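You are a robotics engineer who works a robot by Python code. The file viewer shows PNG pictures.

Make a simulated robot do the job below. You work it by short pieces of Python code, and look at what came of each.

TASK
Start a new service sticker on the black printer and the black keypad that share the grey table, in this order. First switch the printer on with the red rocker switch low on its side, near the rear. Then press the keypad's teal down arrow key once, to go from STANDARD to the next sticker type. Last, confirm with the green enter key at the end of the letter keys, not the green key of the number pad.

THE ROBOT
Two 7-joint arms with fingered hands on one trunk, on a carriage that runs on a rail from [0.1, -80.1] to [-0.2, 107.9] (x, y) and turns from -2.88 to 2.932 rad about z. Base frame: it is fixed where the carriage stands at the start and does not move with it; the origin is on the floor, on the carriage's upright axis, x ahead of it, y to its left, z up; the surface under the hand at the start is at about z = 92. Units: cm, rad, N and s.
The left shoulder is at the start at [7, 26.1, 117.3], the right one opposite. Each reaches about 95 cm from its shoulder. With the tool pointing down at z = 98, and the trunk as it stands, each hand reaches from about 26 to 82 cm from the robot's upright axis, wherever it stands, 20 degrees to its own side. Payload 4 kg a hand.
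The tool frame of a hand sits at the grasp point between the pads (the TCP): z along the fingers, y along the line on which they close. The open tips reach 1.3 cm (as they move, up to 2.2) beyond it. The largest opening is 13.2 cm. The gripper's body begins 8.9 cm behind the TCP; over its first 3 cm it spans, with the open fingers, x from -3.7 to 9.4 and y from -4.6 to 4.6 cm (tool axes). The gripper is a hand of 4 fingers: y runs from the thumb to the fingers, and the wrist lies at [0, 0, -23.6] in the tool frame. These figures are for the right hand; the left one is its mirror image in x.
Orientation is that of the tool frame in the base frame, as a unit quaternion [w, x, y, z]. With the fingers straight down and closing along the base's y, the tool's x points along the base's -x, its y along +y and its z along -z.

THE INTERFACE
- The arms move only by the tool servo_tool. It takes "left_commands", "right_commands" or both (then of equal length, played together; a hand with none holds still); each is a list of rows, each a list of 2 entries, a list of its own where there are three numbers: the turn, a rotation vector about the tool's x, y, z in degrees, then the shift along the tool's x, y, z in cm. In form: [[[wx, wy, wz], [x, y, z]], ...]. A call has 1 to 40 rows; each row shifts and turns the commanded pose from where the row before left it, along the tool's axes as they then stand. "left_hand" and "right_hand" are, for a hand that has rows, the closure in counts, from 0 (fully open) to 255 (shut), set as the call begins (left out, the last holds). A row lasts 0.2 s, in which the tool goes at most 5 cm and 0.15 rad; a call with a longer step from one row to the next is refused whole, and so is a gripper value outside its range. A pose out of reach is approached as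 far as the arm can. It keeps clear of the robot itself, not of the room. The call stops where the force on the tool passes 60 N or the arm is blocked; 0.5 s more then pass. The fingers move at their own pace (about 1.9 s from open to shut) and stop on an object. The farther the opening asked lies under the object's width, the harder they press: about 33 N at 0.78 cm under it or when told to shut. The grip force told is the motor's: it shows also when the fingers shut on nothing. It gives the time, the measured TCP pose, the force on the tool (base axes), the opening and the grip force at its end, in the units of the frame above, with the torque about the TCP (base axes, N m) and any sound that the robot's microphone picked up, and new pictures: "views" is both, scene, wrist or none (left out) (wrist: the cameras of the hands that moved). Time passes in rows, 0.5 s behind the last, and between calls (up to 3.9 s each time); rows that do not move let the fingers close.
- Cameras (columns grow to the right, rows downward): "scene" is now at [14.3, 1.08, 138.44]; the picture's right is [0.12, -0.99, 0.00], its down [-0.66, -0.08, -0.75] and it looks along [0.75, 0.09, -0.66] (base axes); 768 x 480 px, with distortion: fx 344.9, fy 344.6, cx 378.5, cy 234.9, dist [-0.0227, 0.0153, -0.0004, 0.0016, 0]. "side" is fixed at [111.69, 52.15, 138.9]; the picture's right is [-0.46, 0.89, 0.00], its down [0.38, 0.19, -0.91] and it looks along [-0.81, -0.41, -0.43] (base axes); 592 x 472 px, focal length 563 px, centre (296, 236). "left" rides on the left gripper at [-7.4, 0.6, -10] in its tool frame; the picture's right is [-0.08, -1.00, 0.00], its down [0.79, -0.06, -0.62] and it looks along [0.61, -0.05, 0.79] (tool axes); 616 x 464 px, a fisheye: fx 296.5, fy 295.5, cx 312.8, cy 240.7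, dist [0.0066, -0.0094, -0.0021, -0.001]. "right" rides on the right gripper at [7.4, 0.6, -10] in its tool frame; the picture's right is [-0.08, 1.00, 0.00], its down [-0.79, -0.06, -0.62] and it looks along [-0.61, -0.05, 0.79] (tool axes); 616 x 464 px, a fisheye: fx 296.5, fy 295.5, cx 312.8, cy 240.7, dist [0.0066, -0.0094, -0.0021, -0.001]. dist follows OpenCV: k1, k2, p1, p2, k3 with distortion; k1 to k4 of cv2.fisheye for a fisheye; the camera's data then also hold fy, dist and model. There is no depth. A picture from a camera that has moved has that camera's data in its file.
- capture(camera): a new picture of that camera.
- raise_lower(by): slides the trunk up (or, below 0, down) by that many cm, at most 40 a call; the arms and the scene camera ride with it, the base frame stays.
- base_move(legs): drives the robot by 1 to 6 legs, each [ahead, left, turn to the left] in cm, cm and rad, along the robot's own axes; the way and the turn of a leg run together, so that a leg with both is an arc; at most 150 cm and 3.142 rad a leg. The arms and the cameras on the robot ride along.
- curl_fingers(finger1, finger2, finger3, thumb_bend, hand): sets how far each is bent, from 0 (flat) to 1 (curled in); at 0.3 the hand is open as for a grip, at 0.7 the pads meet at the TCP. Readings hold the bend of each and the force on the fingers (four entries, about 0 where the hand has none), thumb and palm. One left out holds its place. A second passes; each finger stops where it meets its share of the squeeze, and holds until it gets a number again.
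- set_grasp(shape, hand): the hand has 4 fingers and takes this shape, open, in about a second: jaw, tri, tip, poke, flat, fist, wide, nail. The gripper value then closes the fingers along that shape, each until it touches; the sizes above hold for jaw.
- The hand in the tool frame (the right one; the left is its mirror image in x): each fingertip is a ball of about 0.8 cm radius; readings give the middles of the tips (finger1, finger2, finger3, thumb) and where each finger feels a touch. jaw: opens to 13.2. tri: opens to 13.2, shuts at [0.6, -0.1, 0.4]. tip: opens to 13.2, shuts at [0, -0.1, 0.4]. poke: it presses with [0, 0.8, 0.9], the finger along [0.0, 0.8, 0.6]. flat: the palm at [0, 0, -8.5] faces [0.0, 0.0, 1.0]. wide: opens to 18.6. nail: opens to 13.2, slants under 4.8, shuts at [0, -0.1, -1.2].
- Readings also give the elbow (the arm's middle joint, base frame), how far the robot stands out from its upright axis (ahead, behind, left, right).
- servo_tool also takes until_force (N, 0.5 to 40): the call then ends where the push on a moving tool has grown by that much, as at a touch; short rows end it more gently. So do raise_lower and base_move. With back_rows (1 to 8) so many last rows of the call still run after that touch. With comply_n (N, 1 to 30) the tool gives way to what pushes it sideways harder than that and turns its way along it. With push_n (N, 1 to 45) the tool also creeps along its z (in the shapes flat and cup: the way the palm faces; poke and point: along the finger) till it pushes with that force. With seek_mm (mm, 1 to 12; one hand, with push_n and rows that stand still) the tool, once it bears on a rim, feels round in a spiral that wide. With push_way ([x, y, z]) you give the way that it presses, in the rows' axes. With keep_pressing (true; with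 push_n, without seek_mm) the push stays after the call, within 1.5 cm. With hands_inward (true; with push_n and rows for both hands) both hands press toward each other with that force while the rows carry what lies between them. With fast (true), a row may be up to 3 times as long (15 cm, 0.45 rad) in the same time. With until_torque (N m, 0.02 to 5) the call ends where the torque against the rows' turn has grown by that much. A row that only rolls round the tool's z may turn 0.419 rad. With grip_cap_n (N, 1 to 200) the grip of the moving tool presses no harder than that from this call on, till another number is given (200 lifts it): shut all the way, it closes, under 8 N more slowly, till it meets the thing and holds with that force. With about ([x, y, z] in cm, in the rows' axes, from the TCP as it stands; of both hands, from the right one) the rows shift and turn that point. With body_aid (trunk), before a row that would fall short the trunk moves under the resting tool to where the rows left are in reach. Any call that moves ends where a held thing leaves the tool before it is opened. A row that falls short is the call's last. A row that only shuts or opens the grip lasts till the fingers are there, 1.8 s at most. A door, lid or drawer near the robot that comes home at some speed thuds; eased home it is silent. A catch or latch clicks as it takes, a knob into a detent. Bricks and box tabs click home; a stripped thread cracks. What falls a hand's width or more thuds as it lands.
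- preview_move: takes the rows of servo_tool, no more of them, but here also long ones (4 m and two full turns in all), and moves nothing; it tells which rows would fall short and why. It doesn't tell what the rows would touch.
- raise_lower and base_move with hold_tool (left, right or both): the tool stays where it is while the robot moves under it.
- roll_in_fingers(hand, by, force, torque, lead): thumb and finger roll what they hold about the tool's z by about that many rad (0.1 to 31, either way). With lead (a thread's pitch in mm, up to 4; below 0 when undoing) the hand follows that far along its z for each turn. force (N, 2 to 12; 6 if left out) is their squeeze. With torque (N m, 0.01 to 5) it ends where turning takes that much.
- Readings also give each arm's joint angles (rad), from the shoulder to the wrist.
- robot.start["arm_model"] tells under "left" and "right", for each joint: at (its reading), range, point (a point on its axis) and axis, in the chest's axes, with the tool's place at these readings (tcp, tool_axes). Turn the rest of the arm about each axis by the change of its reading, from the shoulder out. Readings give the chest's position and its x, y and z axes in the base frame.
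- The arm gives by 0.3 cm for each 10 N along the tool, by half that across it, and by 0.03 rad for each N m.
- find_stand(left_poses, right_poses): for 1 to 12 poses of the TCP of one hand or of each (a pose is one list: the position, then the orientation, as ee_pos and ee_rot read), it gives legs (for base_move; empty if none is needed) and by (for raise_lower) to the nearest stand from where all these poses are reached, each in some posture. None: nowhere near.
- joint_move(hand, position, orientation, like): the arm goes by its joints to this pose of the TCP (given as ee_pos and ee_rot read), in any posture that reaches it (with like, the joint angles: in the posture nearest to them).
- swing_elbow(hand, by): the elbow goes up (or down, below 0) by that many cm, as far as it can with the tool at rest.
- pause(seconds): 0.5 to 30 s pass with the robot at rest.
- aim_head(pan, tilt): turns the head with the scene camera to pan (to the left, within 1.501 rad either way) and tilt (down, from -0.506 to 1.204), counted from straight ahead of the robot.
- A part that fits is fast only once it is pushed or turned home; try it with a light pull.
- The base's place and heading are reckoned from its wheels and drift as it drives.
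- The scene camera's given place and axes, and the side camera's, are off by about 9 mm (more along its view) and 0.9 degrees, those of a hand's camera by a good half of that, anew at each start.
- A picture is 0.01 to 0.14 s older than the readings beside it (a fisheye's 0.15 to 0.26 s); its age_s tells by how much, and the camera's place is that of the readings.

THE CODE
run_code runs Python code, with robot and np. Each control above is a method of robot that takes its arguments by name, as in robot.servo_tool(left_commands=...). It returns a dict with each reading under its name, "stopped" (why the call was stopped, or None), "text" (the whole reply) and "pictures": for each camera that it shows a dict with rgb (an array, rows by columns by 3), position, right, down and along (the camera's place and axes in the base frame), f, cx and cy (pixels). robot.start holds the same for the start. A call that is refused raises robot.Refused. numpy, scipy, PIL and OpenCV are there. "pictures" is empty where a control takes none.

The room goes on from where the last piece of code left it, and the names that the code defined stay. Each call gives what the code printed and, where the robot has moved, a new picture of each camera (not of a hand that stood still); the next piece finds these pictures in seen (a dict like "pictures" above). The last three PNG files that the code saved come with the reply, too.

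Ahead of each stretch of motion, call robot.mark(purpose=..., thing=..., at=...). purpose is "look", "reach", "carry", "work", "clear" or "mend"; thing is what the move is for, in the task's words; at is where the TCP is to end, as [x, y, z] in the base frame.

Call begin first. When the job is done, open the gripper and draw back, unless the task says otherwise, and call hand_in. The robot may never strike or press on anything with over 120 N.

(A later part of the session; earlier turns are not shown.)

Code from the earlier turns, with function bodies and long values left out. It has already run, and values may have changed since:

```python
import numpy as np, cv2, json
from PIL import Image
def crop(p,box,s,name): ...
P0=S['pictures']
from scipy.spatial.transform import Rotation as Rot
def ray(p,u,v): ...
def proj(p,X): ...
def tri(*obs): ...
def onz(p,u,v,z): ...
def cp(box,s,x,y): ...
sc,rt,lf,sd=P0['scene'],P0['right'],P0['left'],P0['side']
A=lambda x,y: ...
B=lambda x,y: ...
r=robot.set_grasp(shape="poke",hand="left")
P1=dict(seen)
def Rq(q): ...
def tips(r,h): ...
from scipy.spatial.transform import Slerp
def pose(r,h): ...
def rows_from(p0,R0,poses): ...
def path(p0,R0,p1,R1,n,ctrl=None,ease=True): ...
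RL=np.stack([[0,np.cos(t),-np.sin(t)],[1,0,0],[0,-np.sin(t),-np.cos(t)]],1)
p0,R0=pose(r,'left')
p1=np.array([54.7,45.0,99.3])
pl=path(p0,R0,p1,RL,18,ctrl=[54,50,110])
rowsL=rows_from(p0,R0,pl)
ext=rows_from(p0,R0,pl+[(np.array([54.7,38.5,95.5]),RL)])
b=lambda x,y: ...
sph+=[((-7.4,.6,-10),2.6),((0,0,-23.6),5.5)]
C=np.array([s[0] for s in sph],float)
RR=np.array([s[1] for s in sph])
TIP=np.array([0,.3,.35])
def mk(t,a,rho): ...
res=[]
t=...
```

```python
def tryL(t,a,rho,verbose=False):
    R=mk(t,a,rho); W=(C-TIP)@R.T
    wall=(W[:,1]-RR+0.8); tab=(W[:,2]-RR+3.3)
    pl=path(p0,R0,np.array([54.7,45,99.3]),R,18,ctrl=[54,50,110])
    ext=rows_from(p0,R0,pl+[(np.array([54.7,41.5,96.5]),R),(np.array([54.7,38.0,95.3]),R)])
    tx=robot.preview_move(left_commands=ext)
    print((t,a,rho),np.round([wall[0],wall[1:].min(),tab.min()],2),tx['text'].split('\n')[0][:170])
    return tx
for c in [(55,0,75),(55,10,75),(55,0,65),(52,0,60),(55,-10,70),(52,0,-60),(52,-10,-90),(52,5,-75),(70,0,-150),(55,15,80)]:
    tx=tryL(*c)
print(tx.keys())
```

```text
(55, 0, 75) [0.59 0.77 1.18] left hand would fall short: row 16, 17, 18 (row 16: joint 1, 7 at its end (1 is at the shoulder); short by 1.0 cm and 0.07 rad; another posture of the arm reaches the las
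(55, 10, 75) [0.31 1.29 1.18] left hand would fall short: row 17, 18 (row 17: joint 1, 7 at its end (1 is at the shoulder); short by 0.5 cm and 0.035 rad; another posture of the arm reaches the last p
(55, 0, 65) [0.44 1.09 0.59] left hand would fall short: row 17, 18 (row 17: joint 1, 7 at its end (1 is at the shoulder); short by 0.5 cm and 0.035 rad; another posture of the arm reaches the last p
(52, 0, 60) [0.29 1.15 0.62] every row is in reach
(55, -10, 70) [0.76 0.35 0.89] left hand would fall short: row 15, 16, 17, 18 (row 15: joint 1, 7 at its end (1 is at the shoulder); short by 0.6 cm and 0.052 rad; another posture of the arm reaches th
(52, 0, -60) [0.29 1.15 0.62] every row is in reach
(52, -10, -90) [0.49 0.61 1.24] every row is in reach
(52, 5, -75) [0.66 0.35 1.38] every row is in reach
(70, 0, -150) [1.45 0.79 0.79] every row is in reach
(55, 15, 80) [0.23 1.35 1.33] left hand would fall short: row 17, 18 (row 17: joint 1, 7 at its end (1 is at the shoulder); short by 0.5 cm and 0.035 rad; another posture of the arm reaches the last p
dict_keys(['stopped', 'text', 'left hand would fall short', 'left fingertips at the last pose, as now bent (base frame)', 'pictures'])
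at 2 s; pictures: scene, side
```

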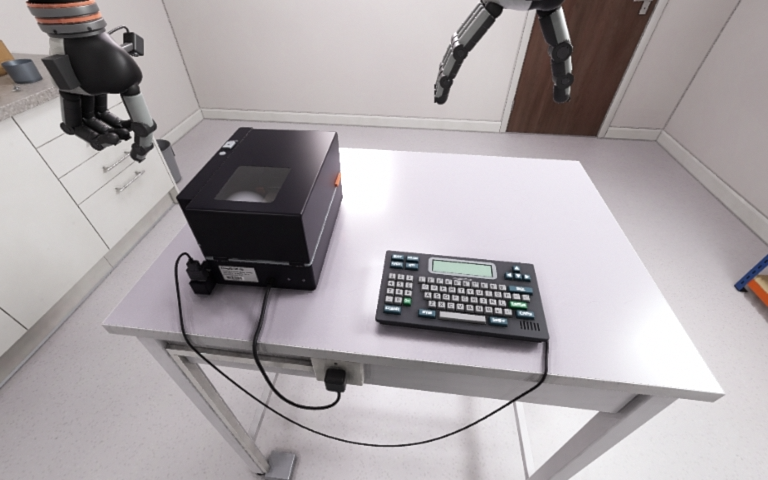

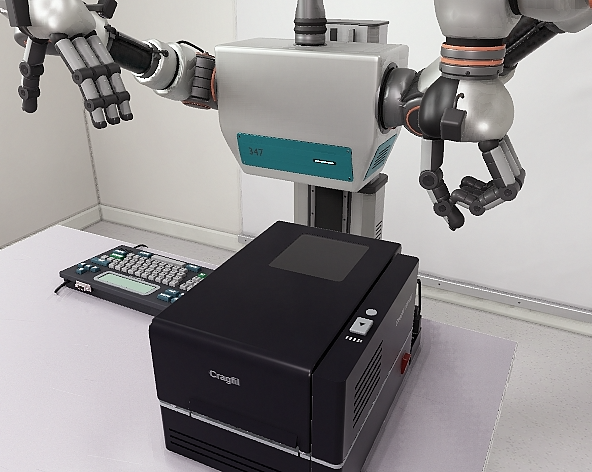

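```python
RL=mk(55,0,-75)
tryL(55,0,-75)
pl=path(p0,R0,np.array([54.9,44.3,98.0]),RL,16,ctrl=[54.3,49,108])
rowsL=rows_from(p0,R0,pl)
mn=[]
for p,R in pl:
    W=np.vstack([C,TIP])@R.T+p; rr=np.append(RR,1.0)
    d=np.linalg.norm(np.maximum(0,np.maximum(np.array([44,15,90])-W,W-np.array([79,38.3,109]))),axis=1)-rr
    mn.append((round(d.min(),1),round((W[:,2]-rr).min()-92,1)))
print(mn,max(np.linalg.norm(a) for a,b in rowsL))
pv=robot.preview_move(left_commands=rowsL); print(pv['text'])
if 'every row is in reach' in pv['text'] and min(m[0] for m in mn)>2.5:
    robot.mark(purpose="reach",thing="red rocker switch",at=[54.9,44.3,98.0])
    r=robot.servo_tool(left_commands=rowsL,views="none"); print(r['text'])
```

```text
(55, 0, -75) [0.59 0.77 0.72] every row is in reach
[(np.float64(5.1), np.float64(21.0)), (np.float64(5.0), np.float64(20.4)), (np.float64(5.0), np.float64(19.5)), (np.float64(4.9), np.float64(18.6)), (np.float64(4.9), np.float64(17.5)), (np.float64(5.1), np.float64(16.4)), (np.float64(5.5), np.float64(15.1)), (np.float64(5.9), np.float64(13.8)), (np.float64(6.3), np.float64(12.5)), (np.float64(6.5), np.float64(11.0)), (np.float64(6.5), np.float64(9.4)), (np.float64(6.3), np.float64(8.0)), (np.float64(5.9), np.float64(6.6)), (np.float64(5.5), np.float64(5.4)), (np.float64(5.1), np.float64(4.3)), (np.float64(4.8), np.float64(3.2))] 7.052008479620247
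every row is in reach
left fingertips at the last pose, as now bent (base frame): [[54.5, 48.4, 97.8], [53.8, 46.8, 99.4], [53.3, 45.8, 101.4], [54.6, 44.0, 97.7]]
time_s: 5.2
left_ee_pos: [54.9, 44.32, 97.98]
left_ee_rot: [-0.281, -0.541, 0.703, -0.367]
left_wrist_force: [0.7, 0.4, -0.5]
left_torque: [-0.02, 0.02, 0.02]
left_gripper_width: 0.01
left_finger_force: 0.0
left_shape: poke
left_bend: [0.81, 0.81, 0.81, 0.34]
left_finger forces: [0.0, 0.0, 0.0, 0.0, 0.1, 0.0]
left_fingertips: [[-2.32, 1.14, -3.3], [0.04, 1.11, -3.25], [2.27, 1.11, -3.31], [0.03, 0.06, 0.49]]
left_joint angles: [-1.031, 2.046, 0.325, 1.232, -0.049, 1.384, -0.846]
left_elbow: [23.93, 58.67, 123.71]
right_ee_pos: [59.78, -8.05, 123.22]
right_ee_rot: [0.0, 0.0, 1.0, 0.0]
right_wrist_force: [-0.1, 0.7, -0.1]
right_torque: [-0.03, 0.02, -0.05]
right_gripper_width: 13.2
right_finger_force: 0.1
right_shape: jaw
right_bend: [0.3, 0.3, 0.3, 0.3]
right_finger forces: [0.0, 0.1, 0.0, 0.1, 0.1, 0.0]
right_fingertips: [[2.26, 7.39, 0.52], [-0.04, 7.41, 0.46], [-2.35, 7.38, 0.49], [-0.02, -7.45, 0.38]]
right_joint angles: [1.972, 0.218, -1.396, 0.92, -1.396, 2.009, 2.344]
right_elbow: [40.98, -31.09, 132.29]
left joints allow a turn about the tool's z of: [2.269, -4.363]
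trunk travel left (down, up): [-65.0, 29.0]
robot x, y, heading: [0.24, 0.18, -0.001]
stands out: [69.8, 21.9, 128.9, 101.1]
chest position: [-0.06, 0.05, 117.16]
chest axes: [[1.0, 0.0, -0.0002], [0.0, 1.0, 0.0001], [0.0002, -0.0001, 1.0]]
head pan, tilt: [0.115, 0.723]
at 5 s; pictures: scene, left, side
```

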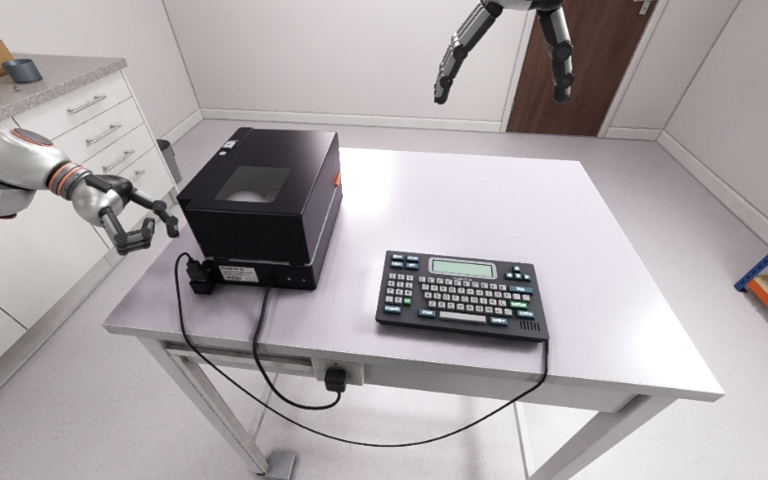

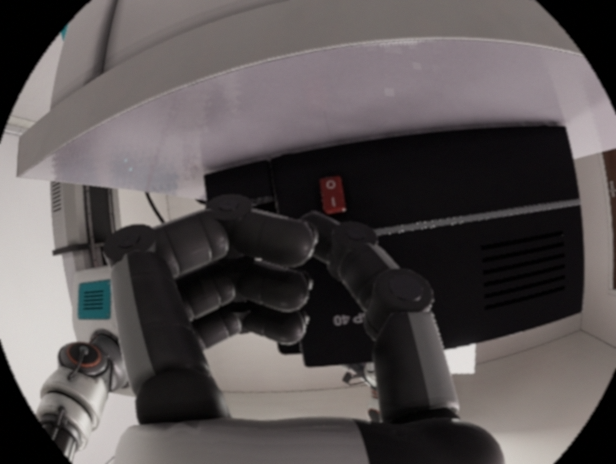

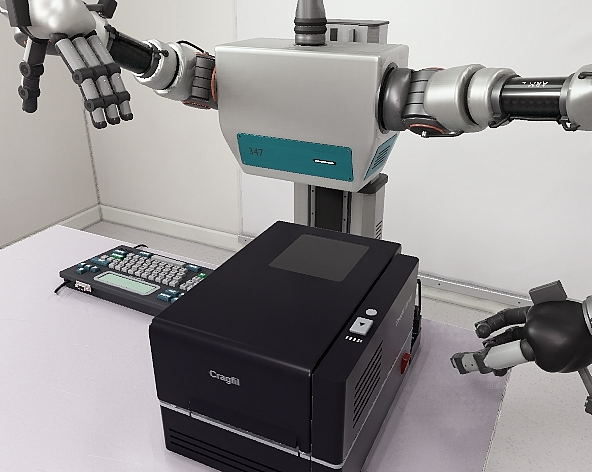

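```python
P2=dict(seen); r2=r
def gcrop(p,box,s,name,gamma=1.0,marks=(),step=10):
    a=(255*(p['rgb']/255.)**gamma).astype(np.uint8)
    im=np.array(Image.fromarray(a).crop(box).resize((int((box[2]-box[0])*s),int((box[3]-box[1])*s)),Image.BICUBIC))
    T=lambda u,v:(int(round((u-box[0]+.5)*s-.5)),int(round((v-box[1]+.5)*s-.5)))
    for u in range((box[0]//step+1)*step,box[2],step):
        x=T(u,0)[0]; cv2.line(im,(x,0),(x,8),(255,255,0),1); cv2.putText(im,str(u),(x-14,22),0,.42,(255,255,0),1)
    for v in range((box[1]//step+1)*step,box[3],step):
        y=T(0,v)[1]; cv2.line(im,(0,y),(8,y),(255,255,0),1); cv2.putText(im,str(v),(10,y+4),0,.42,(255,255,0),1)
    for m in marks:
        cv2.drawMarker(im,T(m[0],m[1]),(0,255,255),cv2.MARKER_CROSS,9,1)
        if len(m)>2: cv2.circle(im,T(m[0],m[1]),int(m[2]*s),(0,255,255),1,cv2.LINE_AA)
    Image.fromarray(im).save(name)
def balls(p,X,rad=0.8):
    X=np.atleast_2d(X); uv=proj(p,X); d=np.linalg.norm(X-p['position'],axis=1)
    return [(u,v,p['f']*rad/dd) for (u,v),dd in zip(uv,d)]
T2=tips(r2,'left'); print(T2)
gcrop(P2['left'],(240,160,400,360),6,'a.png',.55,balls(P2['left'],T2))
gcrop(P2['side'],(385,300,525,400),9,'b.png',.7,balls(P2['side'],T2))
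gcrop(P2['scene'],(100,180,220,280),9,'c.png',.7,balls(P2['scene'],T2))
print({k:v for k,v in P2['left'].items() if k!='rgb'})
```

```text
[[ 54.38821788  48.47630224  97.79230136]
 [ 53.81051308  47.12329154  99.63854599]
 [ 53.23702141  45.93684071 101.43852979]
 [ 54.83528718  43.9105158   97.71030583]]
{'position': array([56.23, 56.71, 97.64]), 'right': array([ 0.9831, -0.1041,  0.1501]), 'down': array([-0.1442,  0.0621,  0.9876]), 'along': array([-0.1121, -0.9926,  0.0461]), 'f': 296.5, 'cx': 312.8, 'cy': 240.7, 'fy': 295.5, 'dist': array([ 0.0066, -0.0094, -0.0021, -0.001 ]), 'model': 'fisheye', 'age_s': 0.239}
at 5 s; pictures: a.png, b.png, c.png
```

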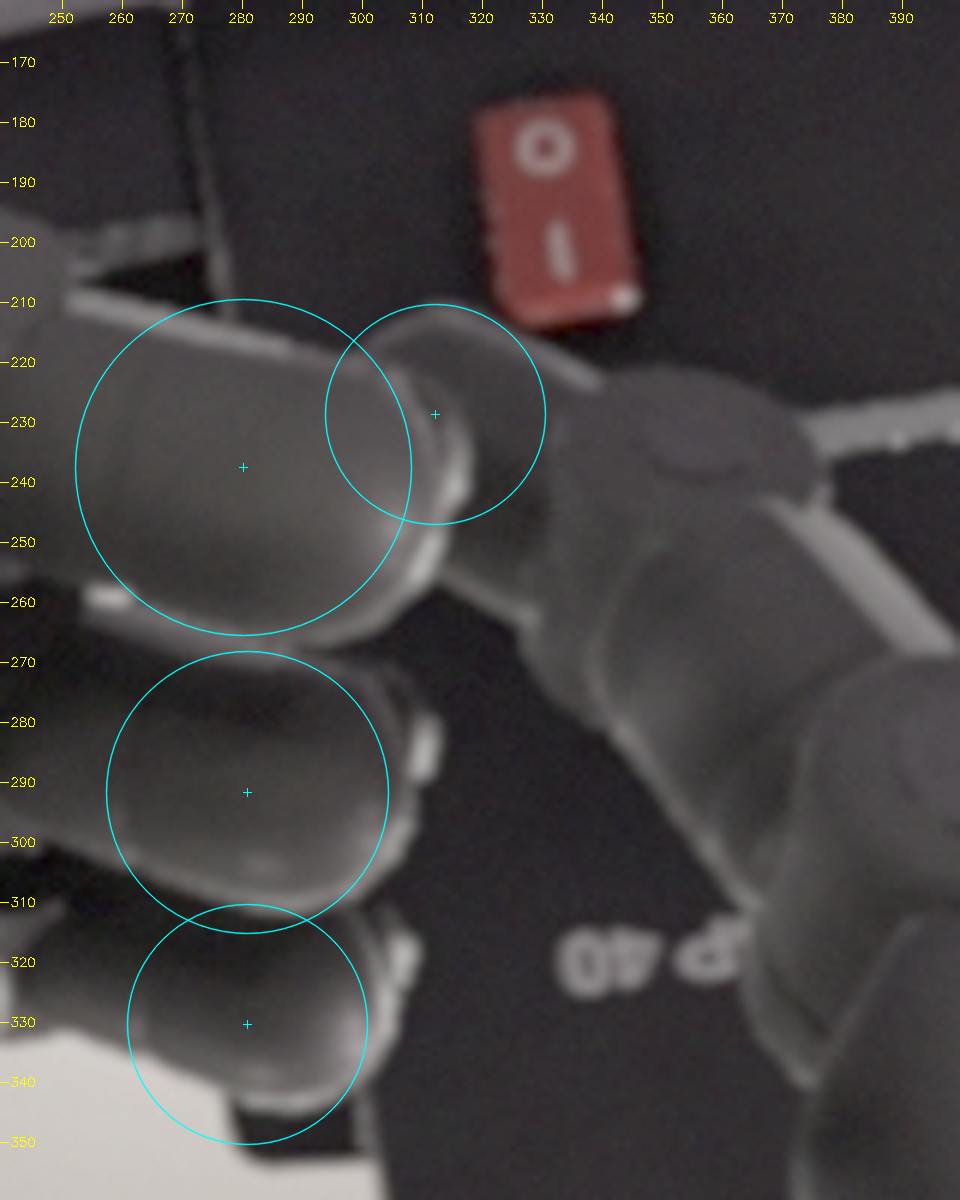

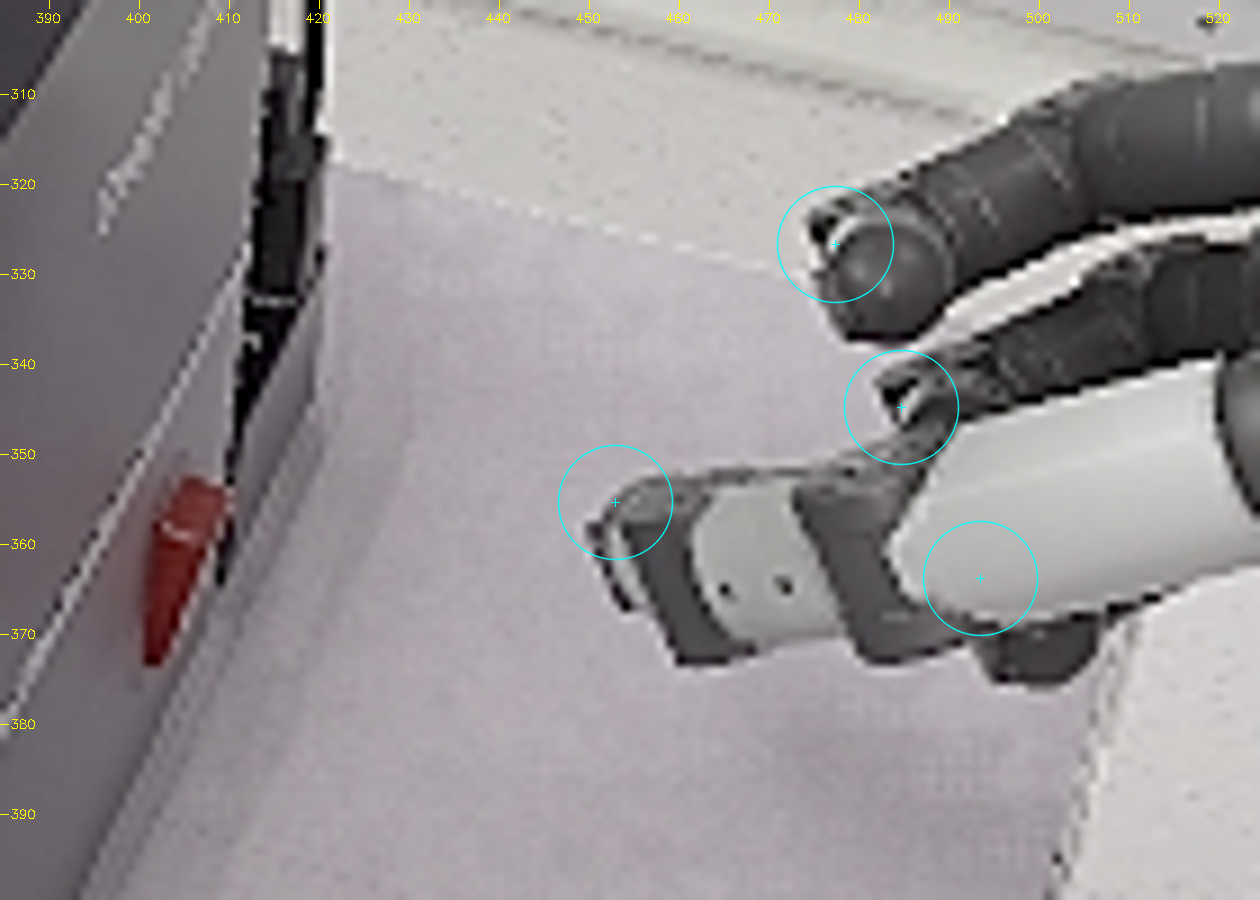

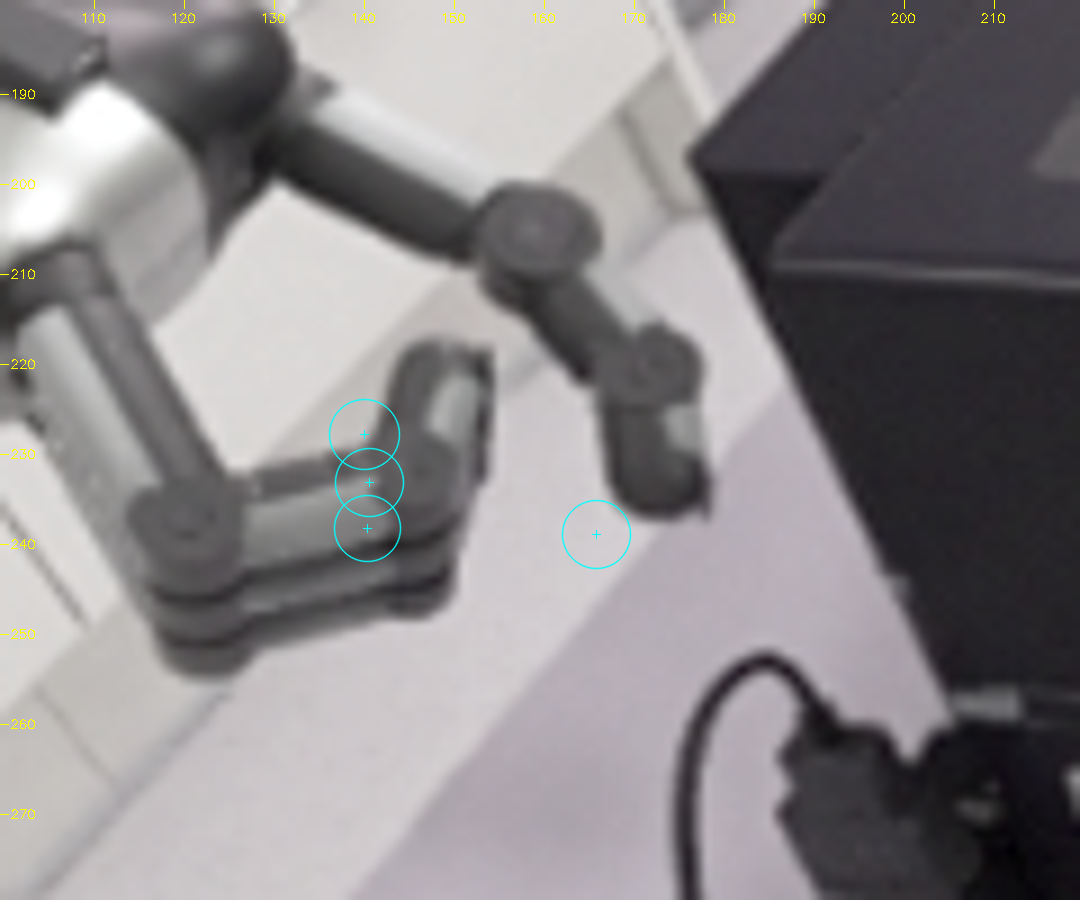

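```python
TR=tips(r2,'right'); print(TR)
gcrop(P2['side'],(0,50,150,140),8,'a.png',.7,balls(P2['side'],TR))
gcrop(P2['scene'],(420,50,590,115),8,'b.png',.7,balls(P2['scene'],TR))
gcrop(P0['right'],(110,130,550,310),3.4,'c.png',.55,balls(P0['right'],TR),step=20)
print(proj(P2['side'],TR),proj(P2['scene'],TR),proj(P0['right'],TR))
print(tri((P2['left'],336,211),(P0['left'],343.5,102.3)),tri((P2['left'],336,211),(P2['side'],408-4.5,357-4)))
```

```text
[[ 57.52  -0.66 122.7 ]
 [ 59.82  -0.64 122.76]
 [ 62.13  -0.67 122.73]
 [ 59.8  -15.5  122.84]]
[[122.55551104 110.79905824]
 [109.67264667 113.99919471]
 [ 95.82659934 118.08297283]
 [ 27.41691548 101.96851493]] [[432.88959246 101.99885603]
 [432.73382623  94.95859449]
 [432.89755805  89.11941028]
 [552.90559055  99.46104633]] [[477.03721994 177.29350726]
 [467.68360774 222.08169666]
 [456.50247196 258.84531704]
 [156.23800081 242.20230234]]
(array([55.51, 38.1 , 96.93]), [0.36, 0.36]) (array([55.88, 38.28, 96.85]), [0.03, 0.03])
at 5 s; pictures: a.png, b.png, c.png
```

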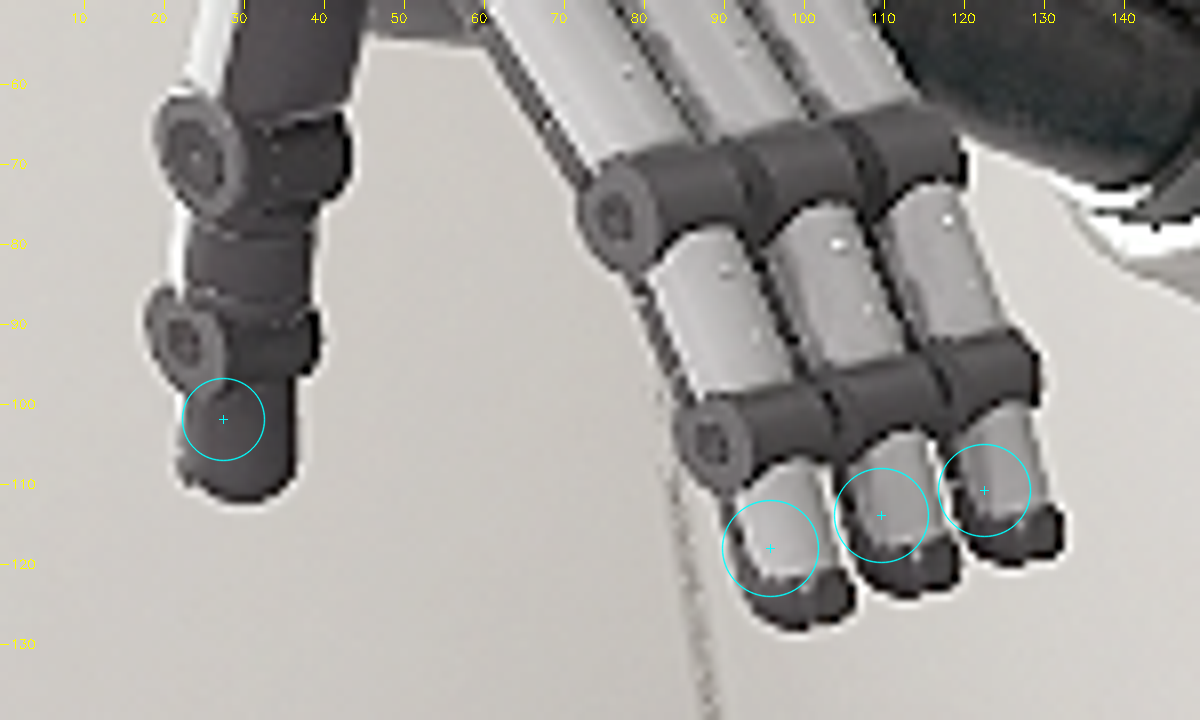

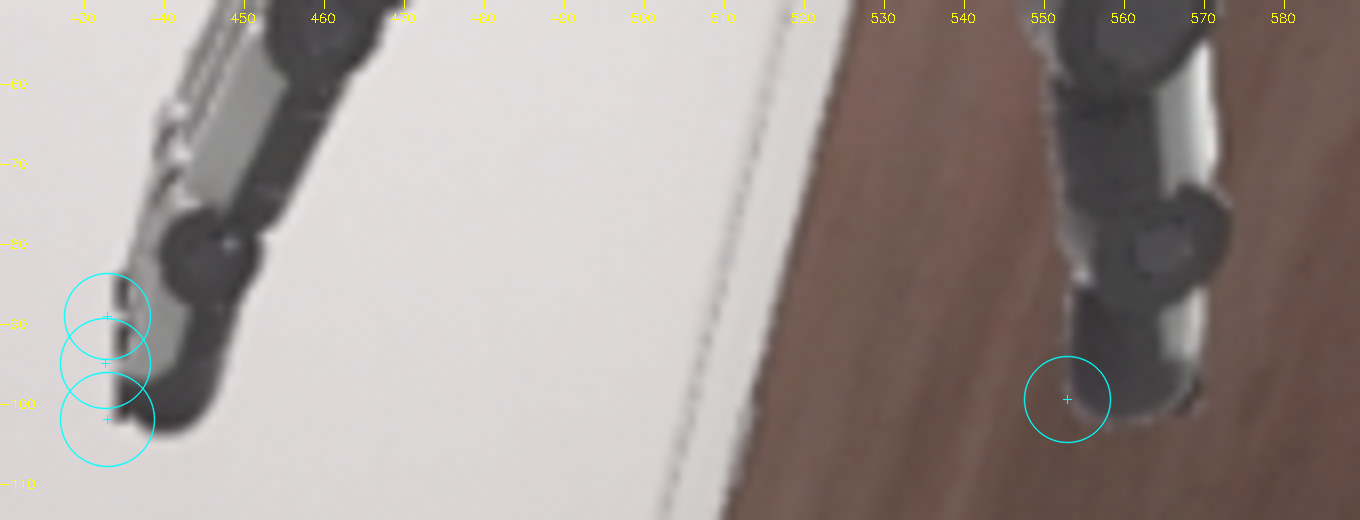

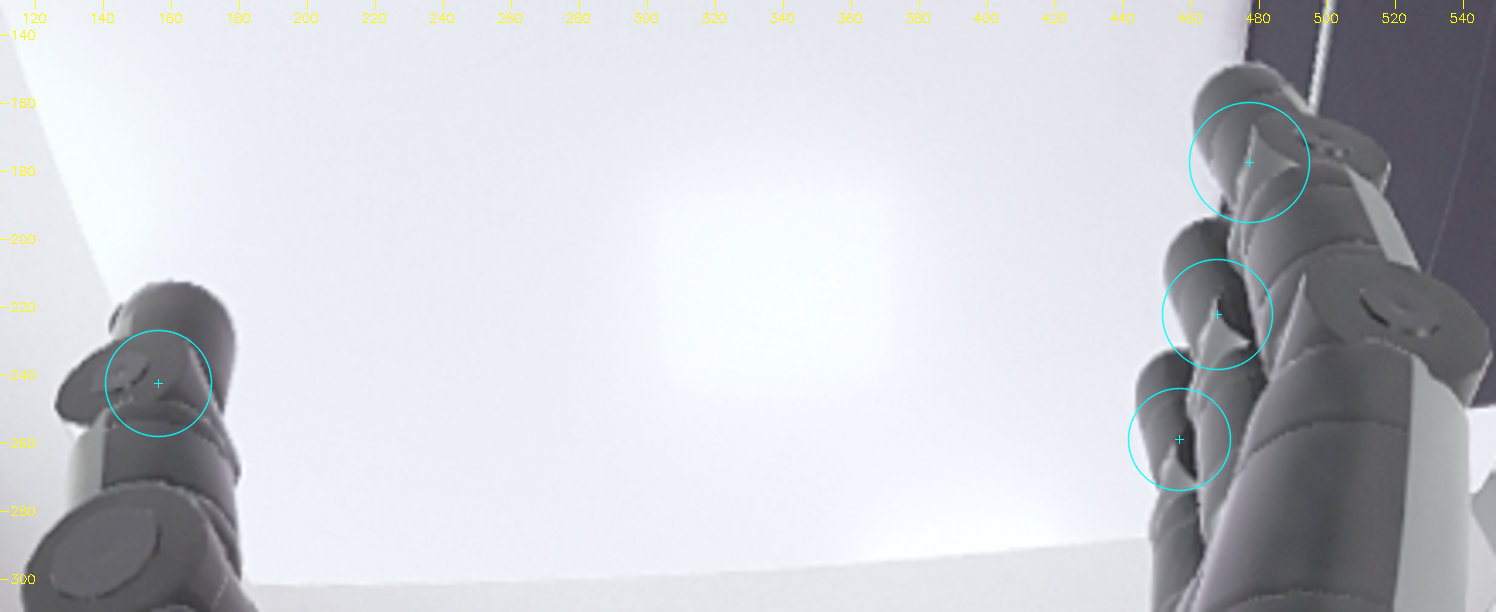

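```python
from scipy.optimize import least_squares
CAMS=['scene','side','left','right']
def corr(p,d):
    q=dict(p); M=np.stack([p['right'],p['down'],p['along']],1)
    U,_,Vt=np.linalg.svd(M); M=U@Vt
    q['position']=np.array(p['position'])+M@d[:3]; M=M@Rot.from_rotvec(np.radians(d[3:6])).as_matrix()
    q['right'],q['down'],q['along']=M.T; return q
ctrl=[] # cam, pic, X, uv, sigma
for i,uv in enumerate([(126,114.3),(113,118),(99.2,122),(29.8,105.3)]): ctrl.append(('side',P2['side'],TR[i],uv,1.))
ctrl+=[('scene',P2['scene'],TR[0],(440.2,97.3),1.),('scene',P2['scene'],TR[3],(560.2,95.3),1.)]
for i,uv in enumerate([(478.5,165.5),(468.5,209.5),(458.5,247),(160.5,231)]): ctrl.append(('right',P0['right'],TR[i],uv,2.))
ctrl+=[('side',P2['side'],T2[2],(482.5,330.5),1.),('side',P2['side'],T2[3],(457.5,359.5),1.5),('scene',P2['scene'],T2[3],(172,232),1.),('scene',P2['scene'],T2[2],(147.3,221.8),1.)]
for i,uv in enumerate([(287,241),(285,288),(286,325),(315,235)]): ctrl.append(('left',P2['left'],T2[i],uv,4.))
sK=lambda x,y:('side',sd,cp((50,230),7,x,y))
aK=lambda x,y:('scene',sc,cp((365,235),6,x,y))
bK=lambda x,y:('right',rt,cp((200,0),6,x,y))
bP=lambda x,y:('scene',sc,cp((160,110),5,x,y))
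L2=P2['left']
land={'down':[aK(918,243),bK(246,387),sK(266,252)],'up':[aK(908,198),bK(254,460),sK(218,275)],
'enter':[aK(920,415),bK(258,128),sK(472,180)],'ok':[aK(253,393),bK(1095,20),sK(1067,312)],
'caps':[aK(965,472),bK(212,72),sK(490,152)],'exit':[aK(197,130),bK(1218,422)],
'lcd1':[aK(408,152),bK(930,428),sK(657,447)],'lcd2':[aK(757,184),bK(452,452),sK(342,335)],
'lcd3':[aK(768,250),bK(445,343),sK(416,301)],'lcd4':[aK(406,217),bK(924,320),sK(738,400)],
'led':[bP(312,216),('side',sd,cp((340,290),8,252,177))],
'feed':[bP(345,172),('side',sd,cp((340,290),8,178,271))],
'pc':[bP(85,437),('side',sd,(419,259)),('left',lf,(365,198)),('left',L2,(304,367))],
'tcorner':[('scene',sc,(102,324)),('side',sd,(517.5,342.5)),('left',lf,(244,214)),('left',L2,(17,175))],
'tcorner2':[('scene',sc,(724,394)),('side',sd,(58,224.5))],
'sw_a':[('left',L2,(325,212)),('left',lf,(342,109.5)),('side',sd,(410,354))],
'sw_b':[('left',L2,(346,209)),('left',lf,(344,95)),('side',sd,(406.2,360))],
'sw_lo':[('left',L2,(340,175.5)),('side',sd,(402.2,373.5))],
}
def BA(ctrl,land,lsig=1.0):
    names=list(land); X0=np.array([tri(*[(p,)+tuple(uv) for c,p,uv in land[n]])[0] for n in names])
    sig=np.array([[.5,.5,.9,.55,.55,.55]]*2+[[.3,.3,.5,.35,.35,.35]]*2)
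    def f(x):
        D=x[:24].reshape(4,6);X=x[24:].reshape(-1,3);e=[(D/sig).ravel()];cache={}
        def cc(c,p):
            if id(p) not in cache: cache[id(p)]=corr(p,D[CAMS.index(c)])
            return cache[id(p)]
        for c,p,Y,uv,s in ctrl: e.append((proj(cc(c,p),Y)[0]-uv)/s)
        for n,Y in zip(names,X):
            for c,p,uv in land[n]: e.append((proj(cc(c,p),Y)[0]-uv)/lsig)
        return np.concatenate(e)
    s=least_squares(f,np.r_[np.zeros(24),X0.ravel()],loss='soft_l1')
    cov=np.linalg.inv(s.jac.T@s.jac); sd_=np.sqrt(np.diag(cov))[24:].reshape(-1,3)
    return dict(zip(CAMS,s.x[:24].reshape(4,6))),dict(zip(names,s.x[24:].reshape(-1,3))),s.fun,dict(zip(names,sd_))
D,X,e,SD=BA(ctrl,land)
for k in D: print(k,D[k].round(2))
for k in X: print(k,X[k].round(2),SD[k].round(2))
print(e[24:].round(1))
```

```text
scene [-0.65  0.38 -0.4  -0.5  -0.3  -0.3 ]
side [-0.29 -0.16  0.29  0.2  -0.18  0.21]
left [-0.11 -0.07 -1.37  0.18 -0.06  0.06]
right [-0.15  0.55 -0.13 -0.15 -0.09 -0.07]
down [ 54.23 -16.57  95.4 ] [0.17 0.15 0.21]
up [ 55.8  -16.56  95.55] [0.17 0.15 0.2 ]
enter [ 48.55 -15.71  94.97] [0.17 0.14 0.22]
ok [47.34  1.29 94.8 ] [0.16 0.12 0.18]
caps [ 47.03 -16.57  94.82] [0.18 0.15 0.22]
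exit [56.27  3.52 95.29] [0.21 0.14 0.34]
lcd1 [56.51 -2.64 95.  ] [0.17 0.13 0.18]
lcd2 [ 56.21 -12.46  95.18] [0.17 0.14 0.19]
lcd3 [ 53.87 -12.44  94.95] [0.16 0.14 0.2 ]
lcd4 [54.09 -2.62 94.89] [0.16 0.12 0.19]
led [ 65.63  36.43 108.26] [0.23 0.15 0.15]
feed [ 68.43  36.49 108.55] [0.24 0.15 0.16]
pc [ 51.7   37.19 108.1 ] [0.11 0.08 0.14]
tcorner [38.98 49.29 91.64] [0.17 0.14 0.12]
tcorner2 [ 39.11 -41.46  92.02] [0.27 0.35 0.33]
sw_a [55.12 38.2  96.57] [0.08 0.11 0.09]
sw_b [56.56 38.16 96.59] [0.09 0.11 0.09]
sw_lo [56.5  37.83 94.24] [0.1  0.15 0.11]
[-0.2  0.  -0.  -0.4 -0.1 -0.2  0.7  0.5  0.2 -0.3 -0.1 -0.5 -0.3 -0.1
  0.4  0.3 -0.   0.2  0.1 -0.5  0.5 -0.7  0.7 -0.5  1.1  0.7  0.8 -0.4
  0.3 -0.   0.7  0.1  0.2 -0.4 -0.1 -0.7  0.1  0.1 -0.1  0.4  0.5 -0.
  0.3  0.   0.2  0.1  0.  -0.  -0.3  0.2 -0.2  0.2 -0.  -0.2  0.3  0.1
  0.5 -0.2 -0.3  0.1 -0.5 -0.  -0.4 -0.1 -0.   0.   0.2  0.1  0.2  0.
  0.3 -0.3 -0.3  0.3  1.2  0.1 -0.  -0.   0.2 -0.3 -0.5  0.  -0.7  0.1
 -0.3  0.  -0.1 -0.1  0.4 -0.5 -0.  -0.2  0.3  0.3  0.2 -0.   0.1 -0.
 -0.2  0.  -0.1  0.  -1.   1.3 -1.1 -1.3  0.  -1.7 -0.3  0.4 -0.8 -0.2
 -0.4 -0.2  1.  -1.3 -0.3  0.  -0.2  0.3 -0.4 -0.4 -0.2  0.3 -0.  -0.2
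 -0.2  0.5  0.1  0.3 -0.   0.4 -0.2  0.9 -0.3  0.5 -0.1  2. ]
at 5 s; pictures: none, as the robot has not moved
```

```python
pc,Rc=pose(r2,'left')
tipL=np.array([0,0.06,0.49])
goal=np.array([56.0,40.1,96.15])-RL@tipL
pl=path(pc,RL,goal,RL,5,ctrl=[goal[0],42.3,goal[2]+.2])
rows=rows_from(pc,RL,pl)
robot.mark(purpose="reach",thing="red rocker switch",at=goal.round(2).tolist())
r=robot.servo_tool(left_commands=rows,until_force=5,views="none"); print(r['text'][:700]); r3=r
T3=tips(r3,'left'); print(T3)
P3={c:robot.capture(camera=c)['pictures'][c] for c in ['left','side']}
L3=corr(P3['left'],D['left']); S3=corr(P3['side'],D['side'])
SW=np.array([X['sw_a'],X['sw_b'],X['sw_lo']])
gcrop(L3,(240,160,400,320),6,'a.png',.55,balls(L3,T3)+[tuple(u) for u in proj(L3,SW)])
gcrop(S3,(385,320,485,410),10,'b.png',.7,balls(S3,T3)+[tuple(u) for u in proj(S3,SW)])
```

```text
time_s: 7.5
left_ee_pos: [55.93, 40.51, 96.4]
left_ee_rot: [-0.282, -0.539, 0.704, -0.367]
left_wrist_force: [-1.0, -0.3, -0.4]
left_torque: [0.01, -0.02, -0.01]
left_gripper_width: 0.01
left_finger_force: 0.0
left_shape: poke
left_bend: [0.81, 0.81, 0.81, 0.34]
left_finger forces: [0.0, 0.0, 0.0, 0.0, 0.0, 0.1]
left_fingertips: [[-2.32, 1.14, -3.3], [0.04, 1.11, -3.25], [2.27, 1.11, -3.31], [0.03, 0.06, 0.49]]
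left_joint angles: [-1.025, 2.121, 0.253, 1.321, 0.049, 1.276, -0.89]
left_elbow: [25.76, 57.37, 125.15]
right_ee_pos: [59.75, -8.05, 123.22]
right_ee_rot: [0.0, 0.0, 1.0, 0.0]
right_wrist_force: [0.4, -0.3, -0.1]
right_torque: [0.01, 0.01, 0.01]
right_gripper_width: 13.2
right_finger
[[55.43756855 44.66834406 96.20587131]
 [54.85246524 43.32074058 98.05374007]
 [54.27237427 42.13960738 99.85510589]
 [55.86356075 40.10042275 96.1308675 ]]
at 7 s; pictures: scene, left, side, a.png, b.png
```

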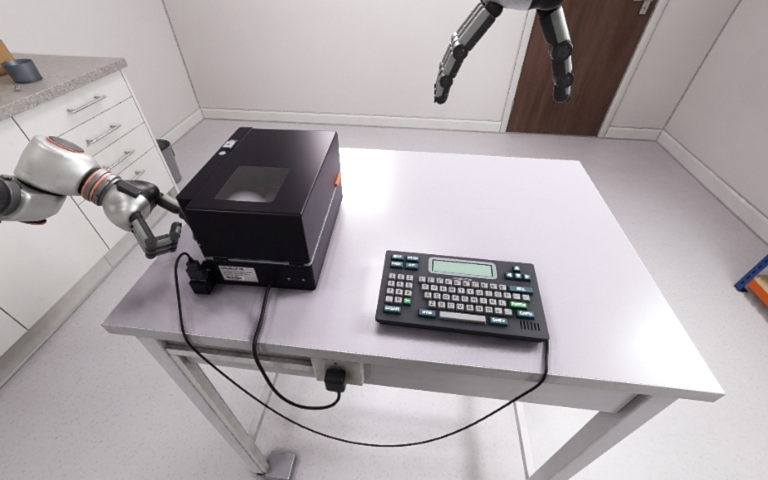

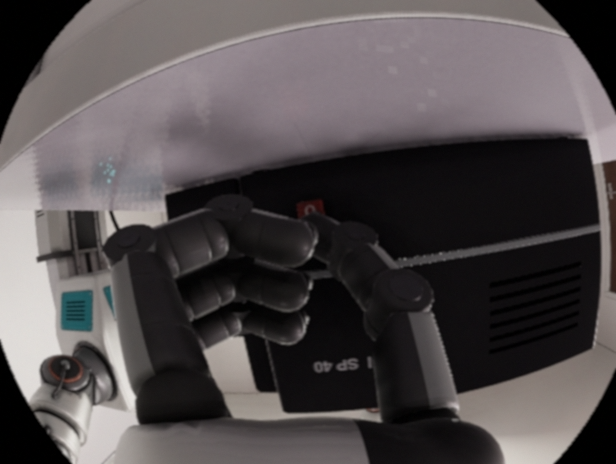

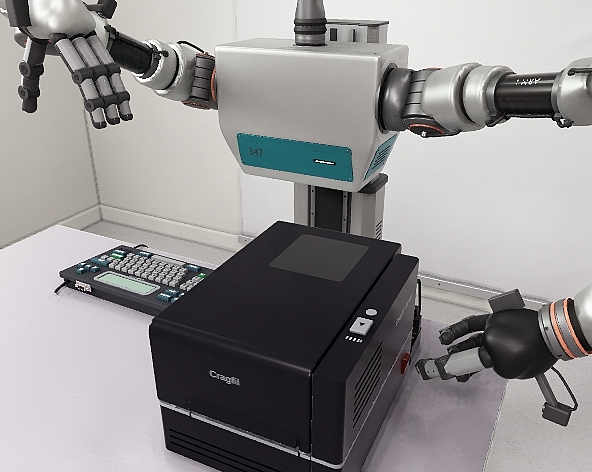

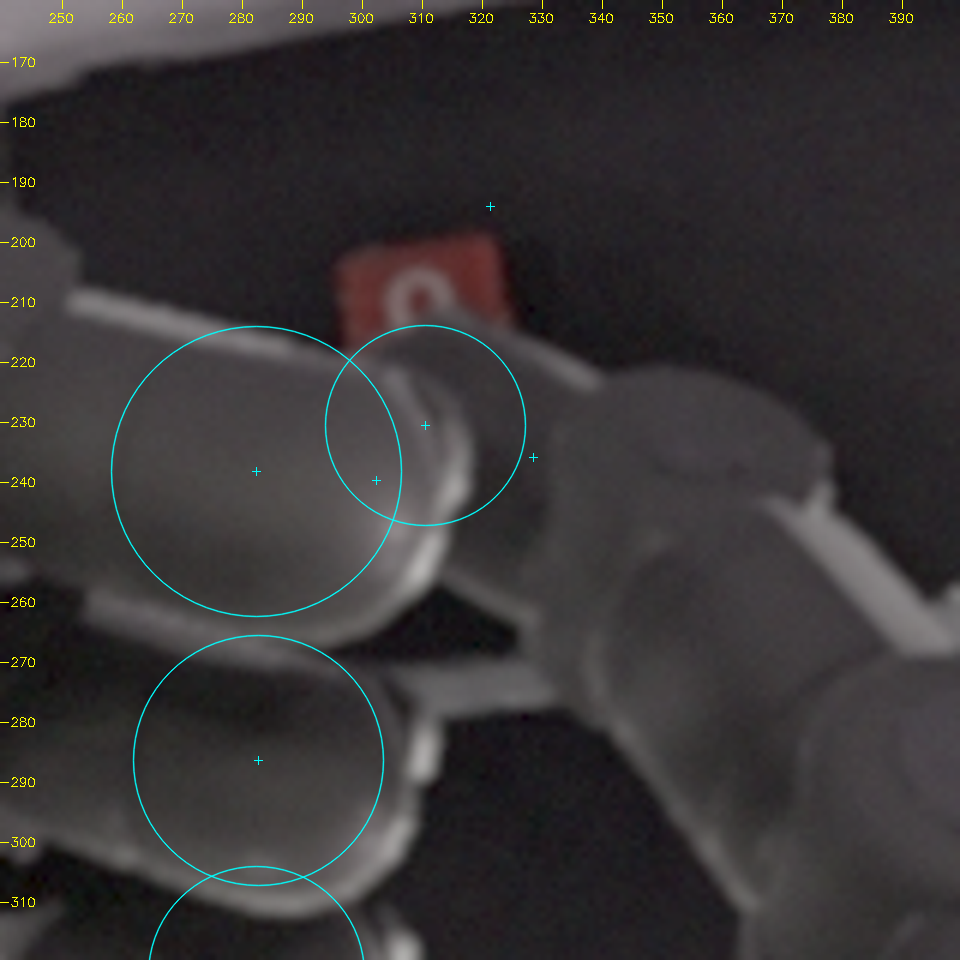

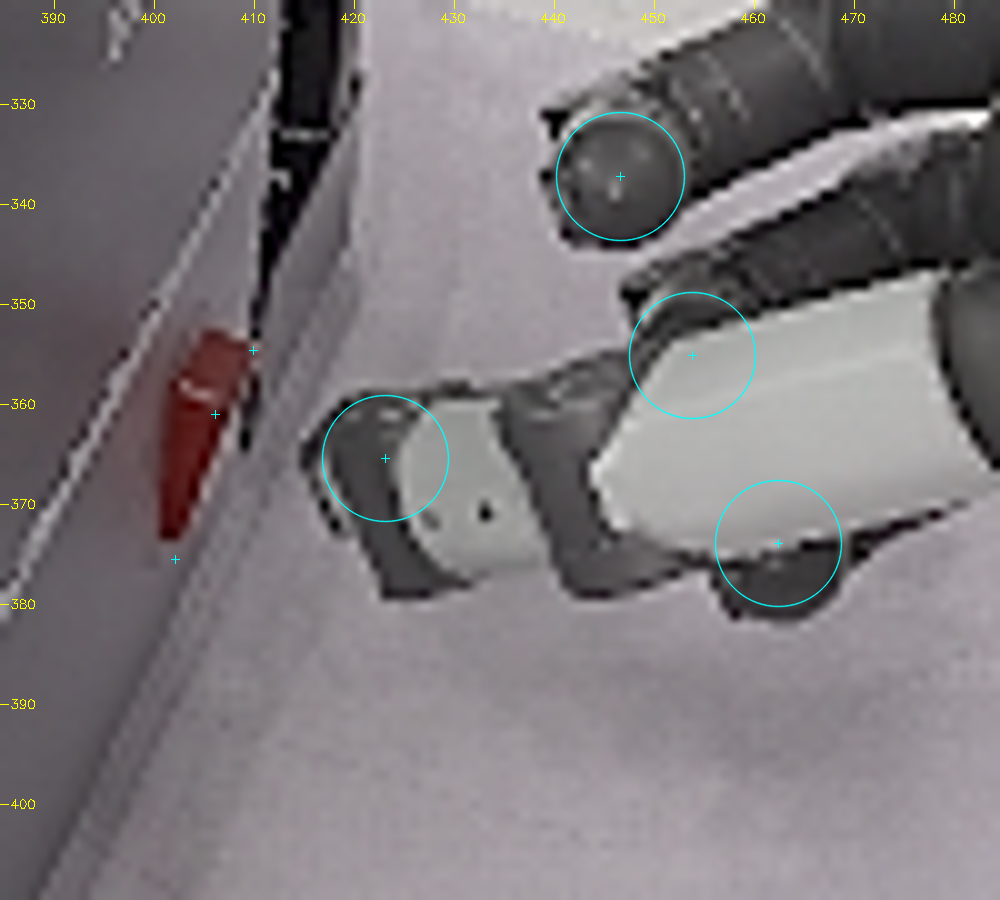

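```python
pc=goal.copy()
b0=np.array([56.0,40.1,96.15])
pts=[[56.05,39.7,96.35],[56.08,39.4,96.45]]+[[56.08,y,96.45] for y in np.arange(39.28,38.05,-0.12)]
last=np.array(pts[-1]); pts+=[last+[0,0.8,0.1],last+[0,2.5,0.6]]
rows=rows_from(pc,RL,[(np.array(p)-RL@tipL,RL) for p in pts])
robot.mark(purpose="work",thing="red rocker switch",at=(np.array([56.05,38.5,96.45])-RL@tipL).round(2).tolist())
r=robot.servo_tool(left_commands=rows,until_force=8,back_rows=2,views="none"); print(r['stopped']); print(r['text']); r4=r
P4={c:robot.capture(camera=c)['pictures'][c] for c in ['left','side','scene']}
gcrop(P4['side'],(340,290,460,400),9,'b.png',.7)
gcrop(P4['scene'],(365,235,565,355),6,'c.png')
```

```text
None
time_s: 10.8
left_ee_pos: [56.22, 41.82, 97.37]
left_ee_rot: [-0.281, -0.54, 0.703, -0.368]
left_wrist_force: [0.7, 0.2, -0.4]
left_torque: [-0.01, 0.01, -0.03]
left_gripper_width: 0.01
left_finger_force: 0.1
left_shape: poke
left_bend: [0.81, 0.81, 0.81, 0.34]
left_finger forces: [0.0, 0.1, 0.0, 0.0, 0.0, 0.0]
left_fingertips: [[-2.32, 1.14, -3.3], [0.04, 1.11, -3.25], [2.27, 1.11, -3.31], [0.06, -0.09, 0.3]]
left_joint angles: [-1.019, 2.117, 0.248, 1.281, 0.047, 1.319, -0.888]
left_elbow: [25.7, 57.59, 125.31]
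right_ee_pos: [59.73, -7.99, 123.24]
right_ee_rot: [0.0, 0.0, 1.0, 0.0]
right_wrist_force: [0.2, -0.1, -0.3]
right_torque: [0.0, -0.02, 0.01]
right_gripper_width: 13.2
right_finger_force: 0.1
right_shape: jaw
right_bend: [0.3, 0.3, 0.3, 0.3]
right_finger forces: [0.0, 0.1, 0.0, 0.0, 0.1, 0.0]
right_fingertips: [[2.26, 7.39, 0.52], [-0.04, 7.41, 0.46], [-2.35, 7.38, 0.49], [-0.02, -7.45, 0.38]]
right_joint angles: [1.974, 0.218, -1.396, 0.918, -1.396, 2.011, 2.344]
right_elbow: [40.77, -31.2, 132.33]
left joints allow a turn about the tool's z of: [2.094, -4.363]
a touch in row 10; it went on from row 14
trunk travel left (down, up): [-65.0, 29.0]
robot x, y, heading: [0.24, 0.18, -0.001]
stands out: [69.8, 21.8, 128.9, 101.1]
chest position: [-0.1, 0.11, 117.12]
chest axes: [[1.0, 0.0, 0.0002], [0.0, 1.0, -0.0005], [-0.0002, 0.0005, 1.0]]
head pan, tilt: [0.115, 0.723]
heard: click
at 11 s; pictures: scene, left, side, b.png, c.png
```

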